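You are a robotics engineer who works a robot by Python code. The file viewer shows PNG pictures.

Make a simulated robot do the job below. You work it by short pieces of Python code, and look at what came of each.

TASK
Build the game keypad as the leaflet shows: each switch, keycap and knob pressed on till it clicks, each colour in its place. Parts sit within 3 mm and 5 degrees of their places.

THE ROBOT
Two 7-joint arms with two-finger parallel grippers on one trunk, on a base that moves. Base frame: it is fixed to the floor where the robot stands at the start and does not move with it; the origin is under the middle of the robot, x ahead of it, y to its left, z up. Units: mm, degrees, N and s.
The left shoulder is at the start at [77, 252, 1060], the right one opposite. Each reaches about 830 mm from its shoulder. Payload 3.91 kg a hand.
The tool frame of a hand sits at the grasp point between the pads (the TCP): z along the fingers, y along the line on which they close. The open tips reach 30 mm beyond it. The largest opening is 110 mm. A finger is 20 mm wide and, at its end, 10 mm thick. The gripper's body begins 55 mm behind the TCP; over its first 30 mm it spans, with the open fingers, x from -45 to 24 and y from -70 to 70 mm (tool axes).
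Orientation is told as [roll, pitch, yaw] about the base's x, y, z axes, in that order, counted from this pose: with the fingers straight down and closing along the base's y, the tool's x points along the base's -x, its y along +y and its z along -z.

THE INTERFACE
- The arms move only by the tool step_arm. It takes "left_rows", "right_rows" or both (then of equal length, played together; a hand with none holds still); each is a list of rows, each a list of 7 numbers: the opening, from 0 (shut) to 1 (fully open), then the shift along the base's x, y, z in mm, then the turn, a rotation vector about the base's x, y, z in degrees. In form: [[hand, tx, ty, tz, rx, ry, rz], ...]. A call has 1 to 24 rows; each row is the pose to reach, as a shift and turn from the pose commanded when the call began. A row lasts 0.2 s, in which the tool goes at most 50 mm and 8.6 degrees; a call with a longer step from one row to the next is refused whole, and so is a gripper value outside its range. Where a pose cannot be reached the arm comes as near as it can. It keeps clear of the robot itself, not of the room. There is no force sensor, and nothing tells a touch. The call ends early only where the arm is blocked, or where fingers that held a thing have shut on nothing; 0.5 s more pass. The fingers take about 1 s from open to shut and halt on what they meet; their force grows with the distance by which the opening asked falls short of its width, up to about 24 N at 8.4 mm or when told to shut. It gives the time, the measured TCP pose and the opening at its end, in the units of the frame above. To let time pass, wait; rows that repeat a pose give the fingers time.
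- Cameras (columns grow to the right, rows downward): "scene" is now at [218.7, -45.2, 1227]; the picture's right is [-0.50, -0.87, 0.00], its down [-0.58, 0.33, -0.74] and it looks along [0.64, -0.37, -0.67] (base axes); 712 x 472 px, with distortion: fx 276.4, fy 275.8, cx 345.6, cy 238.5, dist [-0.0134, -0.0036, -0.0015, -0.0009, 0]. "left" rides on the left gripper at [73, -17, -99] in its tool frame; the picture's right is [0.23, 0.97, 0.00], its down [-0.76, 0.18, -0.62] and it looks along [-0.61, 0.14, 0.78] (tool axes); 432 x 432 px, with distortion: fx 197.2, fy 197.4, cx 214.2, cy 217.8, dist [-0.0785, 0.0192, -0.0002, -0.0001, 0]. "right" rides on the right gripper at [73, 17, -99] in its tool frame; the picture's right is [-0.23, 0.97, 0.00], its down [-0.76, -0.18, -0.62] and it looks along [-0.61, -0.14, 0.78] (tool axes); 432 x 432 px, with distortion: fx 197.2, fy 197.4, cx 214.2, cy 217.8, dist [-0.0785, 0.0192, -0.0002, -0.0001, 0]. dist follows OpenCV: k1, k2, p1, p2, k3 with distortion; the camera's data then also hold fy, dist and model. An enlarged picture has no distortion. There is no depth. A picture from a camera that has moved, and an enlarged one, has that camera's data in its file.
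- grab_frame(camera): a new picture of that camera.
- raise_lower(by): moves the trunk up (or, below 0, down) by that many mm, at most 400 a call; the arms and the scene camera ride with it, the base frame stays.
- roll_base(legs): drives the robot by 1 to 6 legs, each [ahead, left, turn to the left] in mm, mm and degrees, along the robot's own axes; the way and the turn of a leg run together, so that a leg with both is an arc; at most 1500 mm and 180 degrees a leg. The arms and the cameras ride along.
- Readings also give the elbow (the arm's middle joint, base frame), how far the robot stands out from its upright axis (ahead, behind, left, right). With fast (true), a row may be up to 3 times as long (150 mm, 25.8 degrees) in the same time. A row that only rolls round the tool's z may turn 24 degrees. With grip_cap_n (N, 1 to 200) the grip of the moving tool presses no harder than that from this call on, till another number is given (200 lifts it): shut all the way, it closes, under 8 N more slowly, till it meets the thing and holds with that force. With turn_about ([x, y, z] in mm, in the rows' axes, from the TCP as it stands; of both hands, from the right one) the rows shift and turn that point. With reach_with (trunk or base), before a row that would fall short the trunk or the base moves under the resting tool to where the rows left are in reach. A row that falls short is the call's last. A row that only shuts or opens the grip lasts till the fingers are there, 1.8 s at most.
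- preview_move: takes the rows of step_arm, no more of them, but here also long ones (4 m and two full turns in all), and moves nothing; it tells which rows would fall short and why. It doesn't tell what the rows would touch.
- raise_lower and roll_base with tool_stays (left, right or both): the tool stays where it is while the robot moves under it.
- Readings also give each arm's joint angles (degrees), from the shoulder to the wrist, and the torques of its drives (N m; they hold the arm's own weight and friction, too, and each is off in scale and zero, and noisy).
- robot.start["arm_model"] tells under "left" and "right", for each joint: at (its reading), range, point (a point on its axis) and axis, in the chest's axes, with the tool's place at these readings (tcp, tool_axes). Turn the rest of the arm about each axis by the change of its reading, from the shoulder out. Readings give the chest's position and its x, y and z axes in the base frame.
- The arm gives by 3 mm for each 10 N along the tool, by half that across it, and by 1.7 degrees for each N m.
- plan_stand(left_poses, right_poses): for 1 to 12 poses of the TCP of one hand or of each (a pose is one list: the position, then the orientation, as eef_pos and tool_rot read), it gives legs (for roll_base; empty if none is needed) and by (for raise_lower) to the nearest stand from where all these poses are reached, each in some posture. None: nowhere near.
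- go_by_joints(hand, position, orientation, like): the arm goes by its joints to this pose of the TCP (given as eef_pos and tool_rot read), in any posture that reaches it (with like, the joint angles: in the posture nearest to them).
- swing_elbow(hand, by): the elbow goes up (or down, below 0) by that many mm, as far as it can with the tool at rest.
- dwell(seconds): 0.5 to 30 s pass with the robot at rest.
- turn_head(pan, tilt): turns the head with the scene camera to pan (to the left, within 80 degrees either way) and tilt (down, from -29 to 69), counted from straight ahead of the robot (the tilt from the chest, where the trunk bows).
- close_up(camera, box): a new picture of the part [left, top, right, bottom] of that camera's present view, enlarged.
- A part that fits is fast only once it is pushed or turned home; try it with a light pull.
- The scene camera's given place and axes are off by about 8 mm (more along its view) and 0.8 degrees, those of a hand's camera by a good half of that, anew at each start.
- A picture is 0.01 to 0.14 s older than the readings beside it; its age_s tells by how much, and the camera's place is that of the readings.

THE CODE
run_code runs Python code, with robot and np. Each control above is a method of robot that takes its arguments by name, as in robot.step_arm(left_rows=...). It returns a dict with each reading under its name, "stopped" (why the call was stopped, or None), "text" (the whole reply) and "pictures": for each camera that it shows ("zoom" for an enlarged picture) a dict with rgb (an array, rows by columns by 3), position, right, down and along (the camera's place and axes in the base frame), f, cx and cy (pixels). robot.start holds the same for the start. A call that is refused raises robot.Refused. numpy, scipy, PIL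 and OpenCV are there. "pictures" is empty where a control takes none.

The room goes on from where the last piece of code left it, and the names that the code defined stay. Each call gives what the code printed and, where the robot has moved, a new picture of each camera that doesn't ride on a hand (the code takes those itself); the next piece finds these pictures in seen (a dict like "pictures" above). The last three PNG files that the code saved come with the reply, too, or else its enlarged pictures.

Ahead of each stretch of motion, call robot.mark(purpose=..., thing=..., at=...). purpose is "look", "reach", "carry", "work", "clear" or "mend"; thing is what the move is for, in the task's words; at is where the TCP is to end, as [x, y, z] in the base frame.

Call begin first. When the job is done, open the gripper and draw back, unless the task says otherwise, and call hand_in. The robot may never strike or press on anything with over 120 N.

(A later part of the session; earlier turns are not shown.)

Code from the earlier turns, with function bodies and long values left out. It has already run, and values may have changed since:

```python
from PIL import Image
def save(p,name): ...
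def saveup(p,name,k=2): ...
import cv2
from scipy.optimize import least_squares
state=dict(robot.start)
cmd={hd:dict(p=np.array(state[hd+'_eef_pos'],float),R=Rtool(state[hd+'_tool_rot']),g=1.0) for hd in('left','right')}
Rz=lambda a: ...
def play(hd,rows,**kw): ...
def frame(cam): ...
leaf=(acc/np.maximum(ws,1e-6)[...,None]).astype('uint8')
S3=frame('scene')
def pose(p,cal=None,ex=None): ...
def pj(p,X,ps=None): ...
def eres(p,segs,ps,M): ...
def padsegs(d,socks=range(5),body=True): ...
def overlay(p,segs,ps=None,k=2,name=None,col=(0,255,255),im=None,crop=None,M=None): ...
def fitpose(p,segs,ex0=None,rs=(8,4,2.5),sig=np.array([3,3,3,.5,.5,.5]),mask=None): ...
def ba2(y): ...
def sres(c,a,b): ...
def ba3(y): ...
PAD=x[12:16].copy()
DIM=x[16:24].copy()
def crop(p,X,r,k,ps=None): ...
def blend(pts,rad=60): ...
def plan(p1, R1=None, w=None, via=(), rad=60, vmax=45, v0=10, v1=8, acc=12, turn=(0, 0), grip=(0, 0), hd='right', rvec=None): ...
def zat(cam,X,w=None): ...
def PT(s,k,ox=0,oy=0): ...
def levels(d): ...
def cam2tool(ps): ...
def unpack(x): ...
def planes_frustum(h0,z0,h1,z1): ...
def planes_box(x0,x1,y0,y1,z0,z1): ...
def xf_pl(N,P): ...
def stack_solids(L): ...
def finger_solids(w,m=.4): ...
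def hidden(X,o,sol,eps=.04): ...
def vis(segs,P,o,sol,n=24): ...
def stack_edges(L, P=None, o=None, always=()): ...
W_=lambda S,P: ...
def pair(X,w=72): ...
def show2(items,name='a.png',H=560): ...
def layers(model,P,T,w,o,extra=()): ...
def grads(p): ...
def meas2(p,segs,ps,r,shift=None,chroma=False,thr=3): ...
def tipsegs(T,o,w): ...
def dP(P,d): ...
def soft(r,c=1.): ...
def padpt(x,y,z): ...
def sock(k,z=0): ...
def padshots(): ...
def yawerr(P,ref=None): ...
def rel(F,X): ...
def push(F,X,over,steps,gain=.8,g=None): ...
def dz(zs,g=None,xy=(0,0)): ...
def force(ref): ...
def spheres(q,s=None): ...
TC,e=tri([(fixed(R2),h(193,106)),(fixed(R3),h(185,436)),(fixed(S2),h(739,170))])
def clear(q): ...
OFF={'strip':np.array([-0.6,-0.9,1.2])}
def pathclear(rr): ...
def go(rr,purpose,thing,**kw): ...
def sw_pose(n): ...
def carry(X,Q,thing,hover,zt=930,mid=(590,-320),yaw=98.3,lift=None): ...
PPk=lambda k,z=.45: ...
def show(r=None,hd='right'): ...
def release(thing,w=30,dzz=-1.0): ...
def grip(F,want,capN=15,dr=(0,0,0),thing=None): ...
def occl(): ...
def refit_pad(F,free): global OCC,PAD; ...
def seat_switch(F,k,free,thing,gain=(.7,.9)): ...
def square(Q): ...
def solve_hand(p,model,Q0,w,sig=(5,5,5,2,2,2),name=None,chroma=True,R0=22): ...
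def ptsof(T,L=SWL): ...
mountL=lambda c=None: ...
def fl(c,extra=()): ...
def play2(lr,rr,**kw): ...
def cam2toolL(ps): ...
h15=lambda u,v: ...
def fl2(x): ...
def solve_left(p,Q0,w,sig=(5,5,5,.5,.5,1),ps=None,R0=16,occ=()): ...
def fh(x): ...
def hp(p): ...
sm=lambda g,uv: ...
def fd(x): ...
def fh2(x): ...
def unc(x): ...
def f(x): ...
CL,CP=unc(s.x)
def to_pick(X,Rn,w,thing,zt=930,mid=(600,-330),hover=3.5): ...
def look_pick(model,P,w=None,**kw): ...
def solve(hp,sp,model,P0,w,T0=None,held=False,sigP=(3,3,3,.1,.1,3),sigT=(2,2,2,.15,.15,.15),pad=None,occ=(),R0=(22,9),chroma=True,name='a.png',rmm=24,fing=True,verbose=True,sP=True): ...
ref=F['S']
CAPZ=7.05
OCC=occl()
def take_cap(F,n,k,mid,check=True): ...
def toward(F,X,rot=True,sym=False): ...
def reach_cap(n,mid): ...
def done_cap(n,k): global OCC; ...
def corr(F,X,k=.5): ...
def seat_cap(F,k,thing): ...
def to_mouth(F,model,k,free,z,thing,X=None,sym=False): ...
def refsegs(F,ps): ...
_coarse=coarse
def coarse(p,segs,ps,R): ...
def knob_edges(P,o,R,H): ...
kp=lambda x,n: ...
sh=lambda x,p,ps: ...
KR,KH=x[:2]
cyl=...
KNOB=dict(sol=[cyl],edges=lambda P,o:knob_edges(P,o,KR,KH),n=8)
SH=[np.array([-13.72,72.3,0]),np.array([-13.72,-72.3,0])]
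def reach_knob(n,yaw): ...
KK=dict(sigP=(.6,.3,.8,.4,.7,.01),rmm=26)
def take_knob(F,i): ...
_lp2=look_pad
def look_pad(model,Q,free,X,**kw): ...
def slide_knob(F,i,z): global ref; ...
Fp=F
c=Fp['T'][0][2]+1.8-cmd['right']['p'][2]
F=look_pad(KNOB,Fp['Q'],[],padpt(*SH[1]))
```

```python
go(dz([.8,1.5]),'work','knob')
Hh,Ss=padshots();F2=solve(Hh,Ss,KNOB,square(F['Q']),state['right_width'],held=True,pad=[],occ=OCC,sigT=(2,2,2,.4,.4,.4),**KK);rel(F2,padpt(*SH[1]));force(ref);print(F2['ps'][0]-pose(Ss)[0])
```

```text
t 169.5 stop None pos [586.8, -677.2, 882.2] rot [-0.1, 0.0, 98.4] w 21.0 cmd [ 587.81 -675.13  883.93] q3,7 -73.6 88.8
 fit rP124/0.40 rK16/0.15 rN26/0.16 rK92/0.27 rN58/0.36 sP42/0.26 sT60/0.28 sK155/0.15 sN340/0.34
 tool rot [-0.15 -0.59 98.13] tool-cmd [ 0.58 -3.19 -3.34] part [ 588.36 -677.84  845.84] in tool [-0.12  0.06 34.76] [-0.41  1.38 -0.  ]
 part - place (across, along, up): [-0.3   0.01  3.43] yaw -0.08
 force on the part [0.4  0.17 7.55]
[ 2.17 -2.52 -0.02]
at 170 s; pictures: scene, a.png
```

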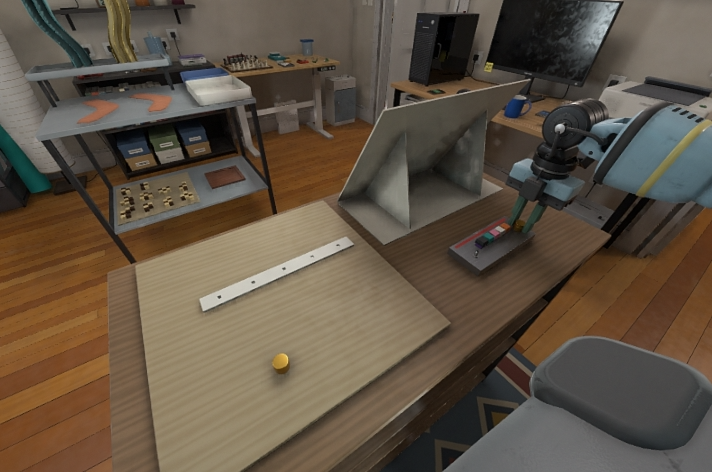

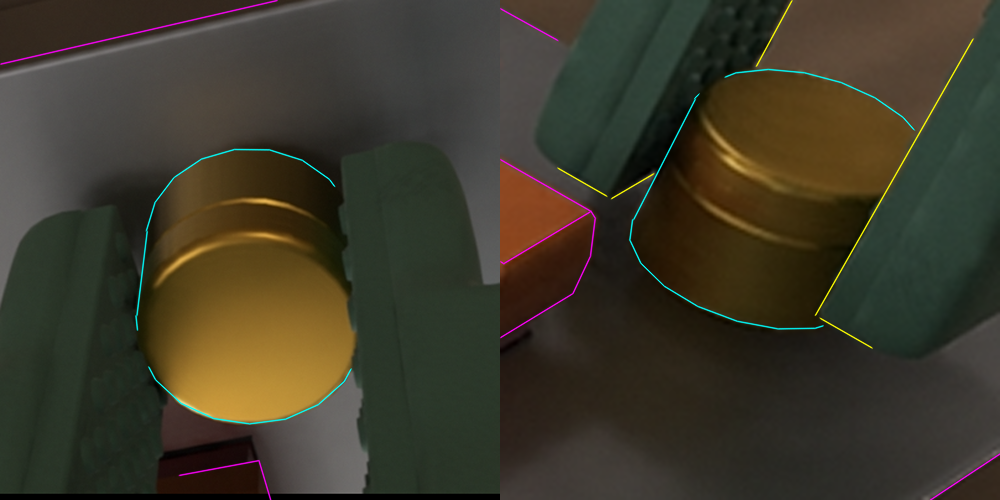

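```python
def release(thing,w=30,dzz=-1.0):
    c=cmd['right'];robot.mark(purpose='clear',thing=thing,at=[round(float(a),1) for a in c['p']+[0,0,dzz]])
    play('right',[[0,0,0,dzz*.7,0,0,0],[0,0,0,dzz,0,0,0],[w/110,0,0,dzz,0,0,0]]);assert state['right_width']>w-3,state['right_width']
release('knob',37,-3.2)
Fc=_lp2(KNOB,(padpt(*SH[1])+[0,0,3.1],np.eye(3)),[],padpt(*SH[1]),held=False,sigP=(.6,.6,.6,.3,.3,.01),name=None,verbose=False)
KN=[1]
_occl=occl
def occl(): return _occl()+[xf_pl(cyl+[0,0,0,.6],(padpt(*SH[i])+[0,0,3.1],np.eye(3))) for i in KN]
OCC=occl()
F=reach_knob('k2',152)
```

```text
keypad since start [-2.33  2.08  0.    0.47]
 part - place (across, along, up): [-0.3  -0.42  3.18] yaw -8.57
rows 20 clearance 82
t 174.7 stop None pos [519.8, -132.9, 871.4] rot [-0.2, 0.1, 152.0] w 37.1 cmd [ 521.44 -133.39  869.6 ] q3,7 -83.2 124.8
 fit rP202/0.27 sP53/0.20 sT26/0.83
 tool rot [ -0.33  -0.02 152.15] tool-cmd [ 0.73 -1.55  1.65] part [ 522.61 -134.23  833.47] in tool [ 0.07 -0.61 37.78] [-0.35  0.05  0.15]
at 175 s; pictures: scene, a.png
```

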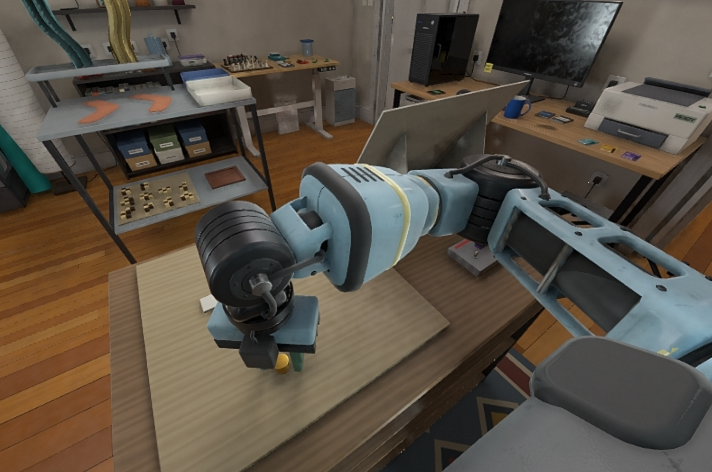

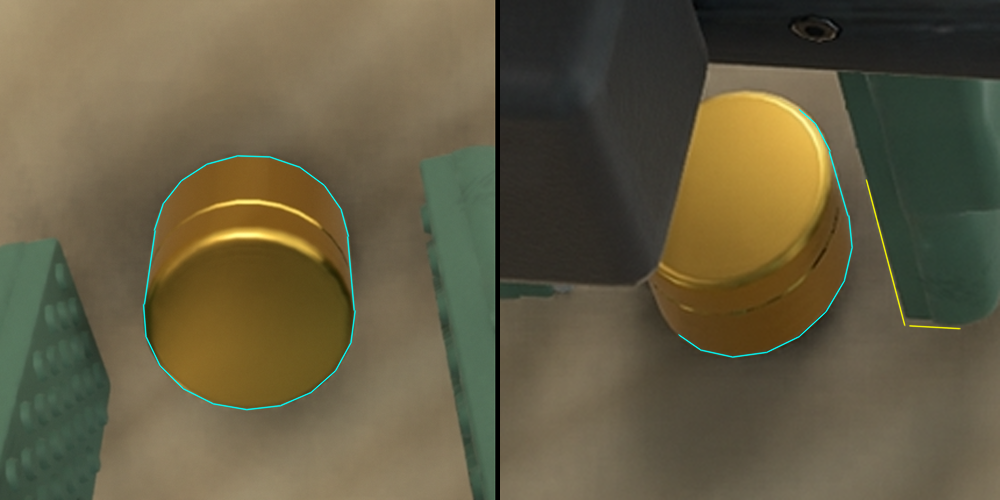

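```python
OFF['pad']=np.array([.9,-3.0,-.4]);STEADY=np.array([1.0,-2.8,-.2])
F=take_knob(F,0)
```

```text
t 176.0 stop None pos [520.8, -134.2, 867.1] rot [-0.1, 0.1, 152.0] w 21.5 cmd [ 521.8  -132.86  866.32] q3,7 -83.5 124.6
 fit rP156/0.28 sP19/0.18 sT27/0.17
 tool rot [ -0.24   0.02 152.  ] tool-cmd [ 1.13 -2.62  0.68] part [ 522.28 -135.16  833.46] in tool [-0.74  0.16 33.54] [-0.47  0.35  0.  ]
rows 14 clearance 84
t 179.3 stop None pos [564.6, -532.9, 896.2] rot [-0.1, -0.1, 98.4] w 21.1 cmd [ 567.23 -531.94  895.85] q3,7 -74.2 115.7
 fit rP143/0.31 rK14/1.53 rN62/0.50 rK100/0.23 rN436/0.60 sP47/0.36 sT61/0.34 sK146/0.22 sN54/0.45
 tool rot [-0.31  0.04 98.37] tool-cmd [-0.27 -1.63 -0.39] part [ 566.98 -532.52  861.29] in tool [-1.05  0.02 34.17] [-0.44  0.56  0.  ]
 part - place (across, along, up): [-0.71  1.88 18.88] yaw -0.2
at 179 s; pictures: scene, a.png
```

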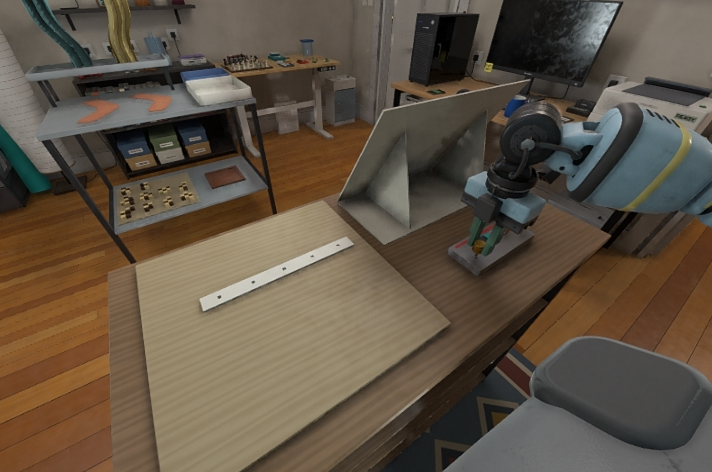

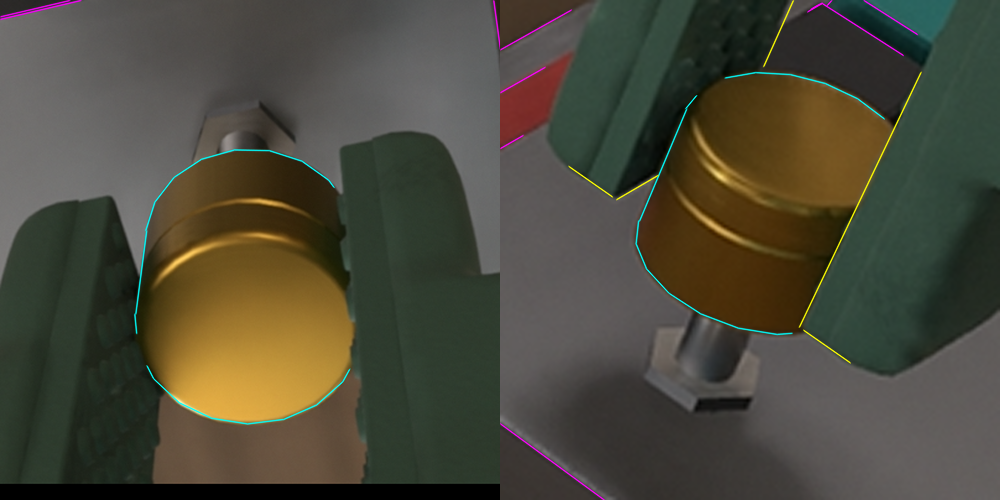

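```python
F=to_mouth(F,KNOB,0,[],15.2,'knob',X=padpt(*SH[0]),sym=True);print(F['T'][0]-cmd['right']['p'])
assert np.abs(F['e'][:2]).max()<1.2
F=slide_knob(F,0,2.6);print(F['T'][0]-cmd['right']['p'])
assert F['e'][2]<4.8
c=F['T'][0][2]-(F['e'][2]-3.1)-7.8-cmd['right']['p'][2];go(dz([c*.35,c*.7,c]),'work','knob')
Fp=look_pad(KNOB,F['Q'],[],padpt(*SH[0]),name=None,verbose=False);force(ref);print(Fp['Q'][0])
assert Fp['e'][2]<3.6
c=Fp['T'][0][2]+2.0-cmd['right']['p'][2];go(dz([c*.5,c*.85,c]),'work','knob')
F=look_pad(KNOB,Fp['Q'],[],padpt(*SH[0]));force(ref);
```

```text
t 180.2 stop None pos [566.3, -533.2, 892.6] rot [0.0, -0.1, 98.5] w 21.1 cmd [ 567.4  -532.86  892.04] q3,7 -74.4 115.4
 part - place (across, along, up): [ 0.14  1.05 14.9 ] yaw -0.2
[ 0.54 -1.35 -0.56]
t 181.5 stop None pos [565.7, -533.5, 880.7] rot [-0.2, 0.1, 98.5] w 21.2 cmd [ 567.25 -533.3   879.59] q3,7 -75.1 115.3
 fit rP123/0.36 rK4/0.04 rN61/0.83 rK101/0.26 rN460/0.53 sP46/0.36 sT61/0.45 sK122/0.22 sN29/0.45
 tool rot [-0.45  0.1  98.29] tool-cmd [ 0.49 -2.55 -0.09] part [ 567.86 -534.89  845.39] in tool [-0.99  0.01 34.11] [-0.35  0.94  0.  ]
 part - place (across, along, up): [-0.18 -0.6   2.98] yaw -0.28
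 force on the part [ 1.8   2.42 -4.32]
[ 0.49 -2.55 -0.09]
t 182.4 stop None pos [565.4, -533.7, 879.3] rot [-0.3, 0.1, 98.4] w 21.0 cmd [ 567.25 -533.3   871.82] q3,7 -75.0 115.4
 part - place (across, along, up): [-0.2  -0.56  2.98] yaw -0.39
 force on the part [  2.48   3.29 -17.69]
[-0.89  0.02 33.4 ]
t 183.2 stop None pos [565.5, -533.7, 879.1] rot [-0.1, 0.0, 98.4] w 21.0 cmd [ 567.25 -533.3   880.79] q3,7 -74.8 115.4
 fit rP122/0.44 rK3/0.06 rN61/0.82 rK101/0.26 rN457/0.56 sP45/0.37 sT55/0.30 sK124/0.20 sN25/0.45
 tool rot [-0.37  0.13 98.19] tool-cmd [ 0.5  -2.35 -2.36] part [ 567.87 -534.91  845.35] in tool [-0.79 -0.01 33.08] [-0.24  0.98 -0.  ]
 part - place (across, along, up): [-0.18 -0.61  2.94] yaw -0.38
 force on the part [1.98 1.97 1.7 ]
at 183 s; pictures: scene, a.png
```

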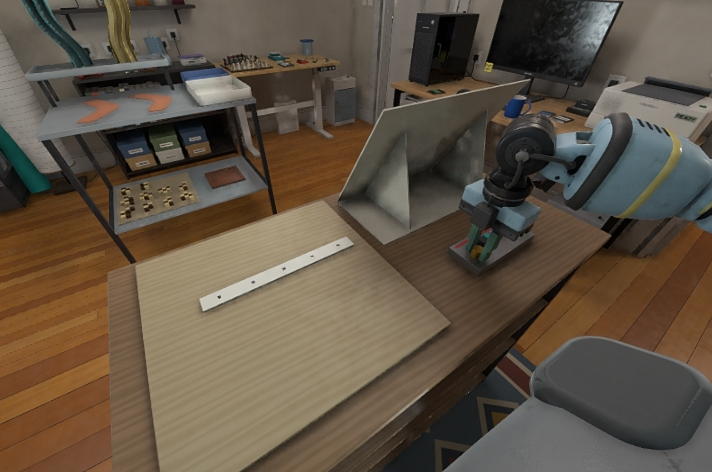

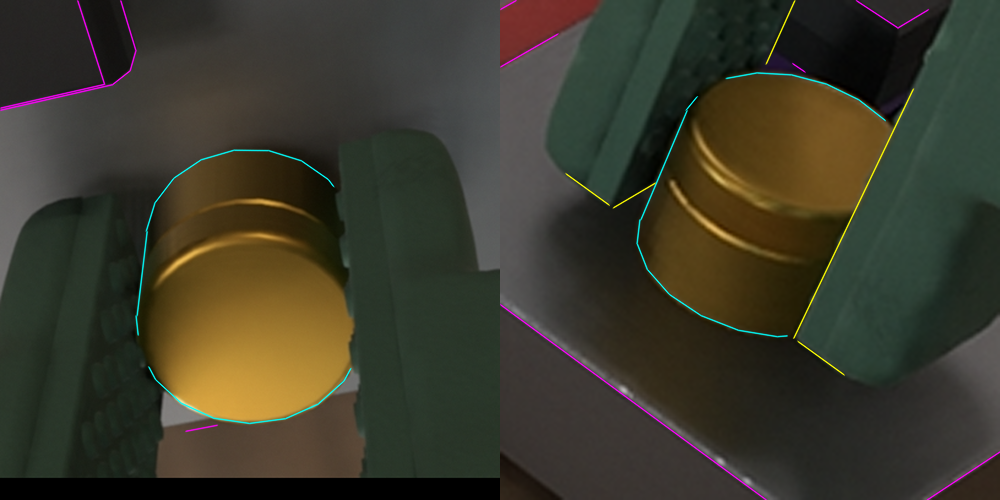

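```python
release('knob',37,-2.0);KN=[0,1];OCC=occl()
c=cmd['right']['p']
go(plan([530,-620,1000],None,110,via=[c+[0,0,80]],rad=50,grip=(45,0),v0=8),'clear','game keypad')
Sf=zat('scene',sock(2,5));Hf=zat('right',sock(2,5),190)
save(Sf,'b.png');saveup(Hf,'c.png',1.3)
PP=(PAD[:3],Rz(PAD[3]));S=W_(vis(padsegs(DIM,[]),PP,pose(Sf)[0],[N+[0,0,0,1] for N in OCC],n=60),PP)
sh_=_coarse(Sf,S,pose(Sf),8);ex,M,e=fitpose(Sf,S,np.r_[-sh_*590/Sf['f'],0,0,0,0],rs=(3,2.5),sig=np.array([2,2,2,.2,.2,.2]));ps=pose(Sf,ex=ex)
for k in range(5):
    P=PPk(k,CAPZ);E=vis(stack_edges(CL,P,ps[0],(3,)),P,ps[0],OCC);Mm=meas2(Sf,W_(E,P),ps,3,None,k>0)
    o=least_squares(lambda z:soft(eres(Sf,W_(E,(P[0]+[0,0,z[0]],P[1])),ps,Mm),.7),[0.]);print('cap',k,round(CAPZ+o.x[0],2))
for i in(0,1):
    P=(padpt(*SH[i])+[0,0,3],np.eye(3));E=vis(knob_edges(P,ps[0],KR,KH),P,ps[0],_occl(),n=8);Mm=meas2(Sf,W_(E,P),ps,3,None,True)
    o=least_squares(lambda z:soft(eres(Sf,W_(E,(P[0]+[0,0,z[0]],P[1])),ps,Mm),.7),[0.]);print('knob',i,round(3+o.x[0],2))
cf=crop(Sf,sock(2,8),190,1,ps);cf['rgb']=(255*(cf['rgb']/255.)**.7).astype('uint8');Image.fromarray(overlay(cf,[],k=3)[170:950]).save('a.png')
Sn=frame('scene');print('leaflet corner px now/then',pj(Sn,TC),pj(S3,TC))
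```

```text
t 185.8 stop None pos [529.9, -621.2, 1001.5] rot [-0.1, 0.0, 98.5] w 110.0 cmd [ 530. -620. 1000.] q3,7 -62.4 101.0
cap 0 7.04
cap 1 7.06
cap 2 7.06
cap 3 7.13
cap 4 7.08
knob 0 3.11
knob 1 3.25
leaflet corner px now/then [383.57 109.35] [383.96 107.87]
at 186 s; pictures: scene, b.png, c.png, a.png
```

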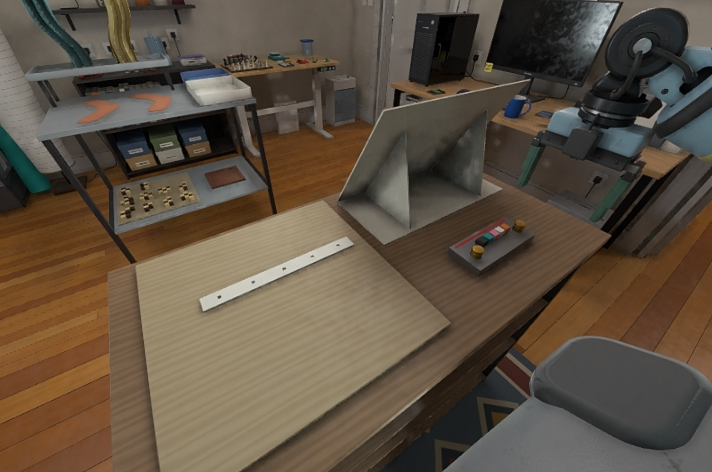

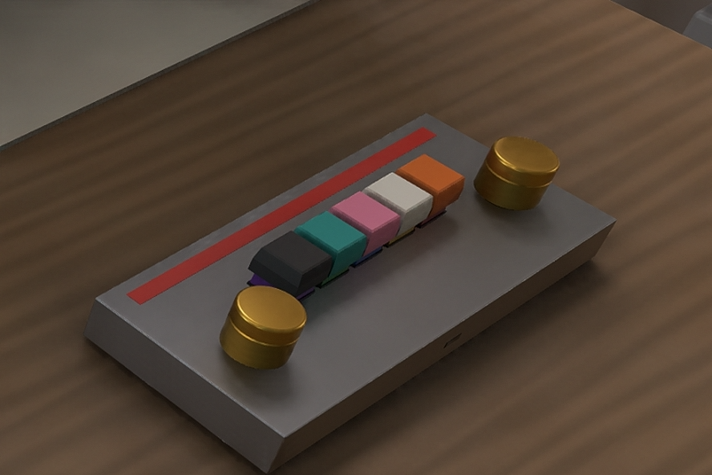

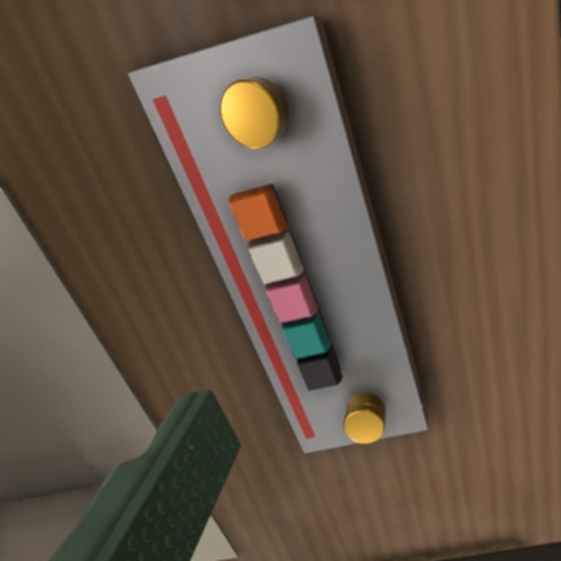

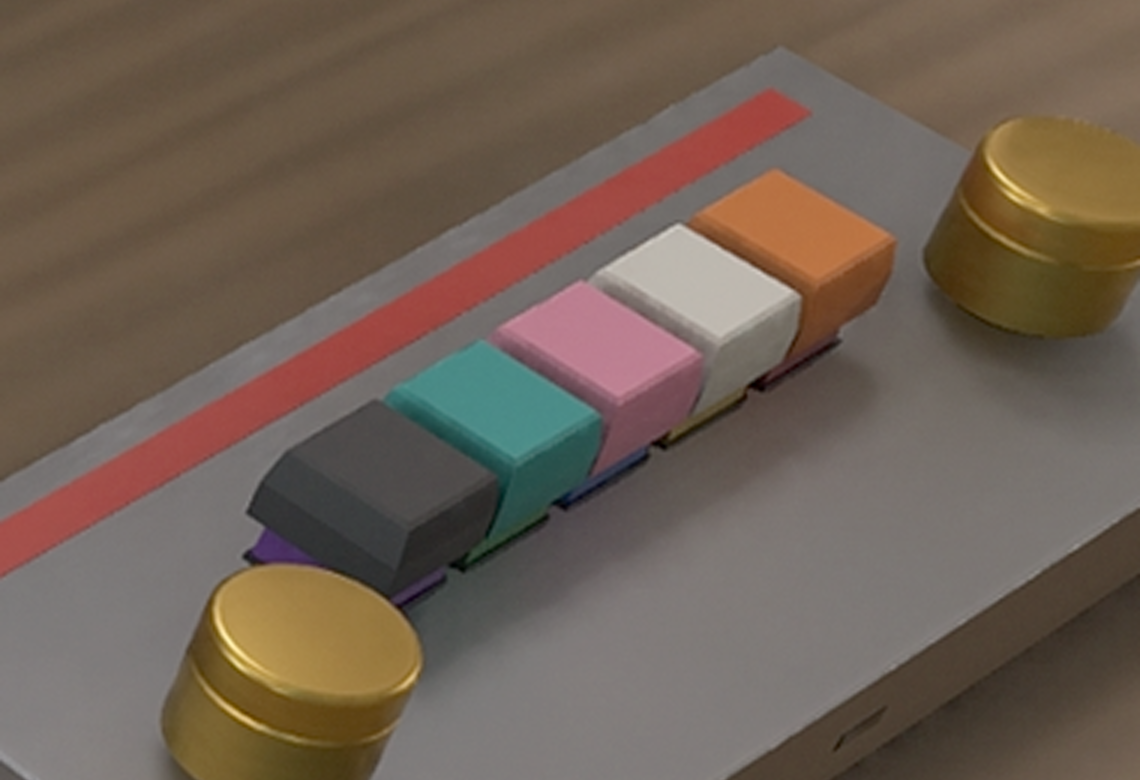

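Request:
hand_in()

```text
Handed in.
```

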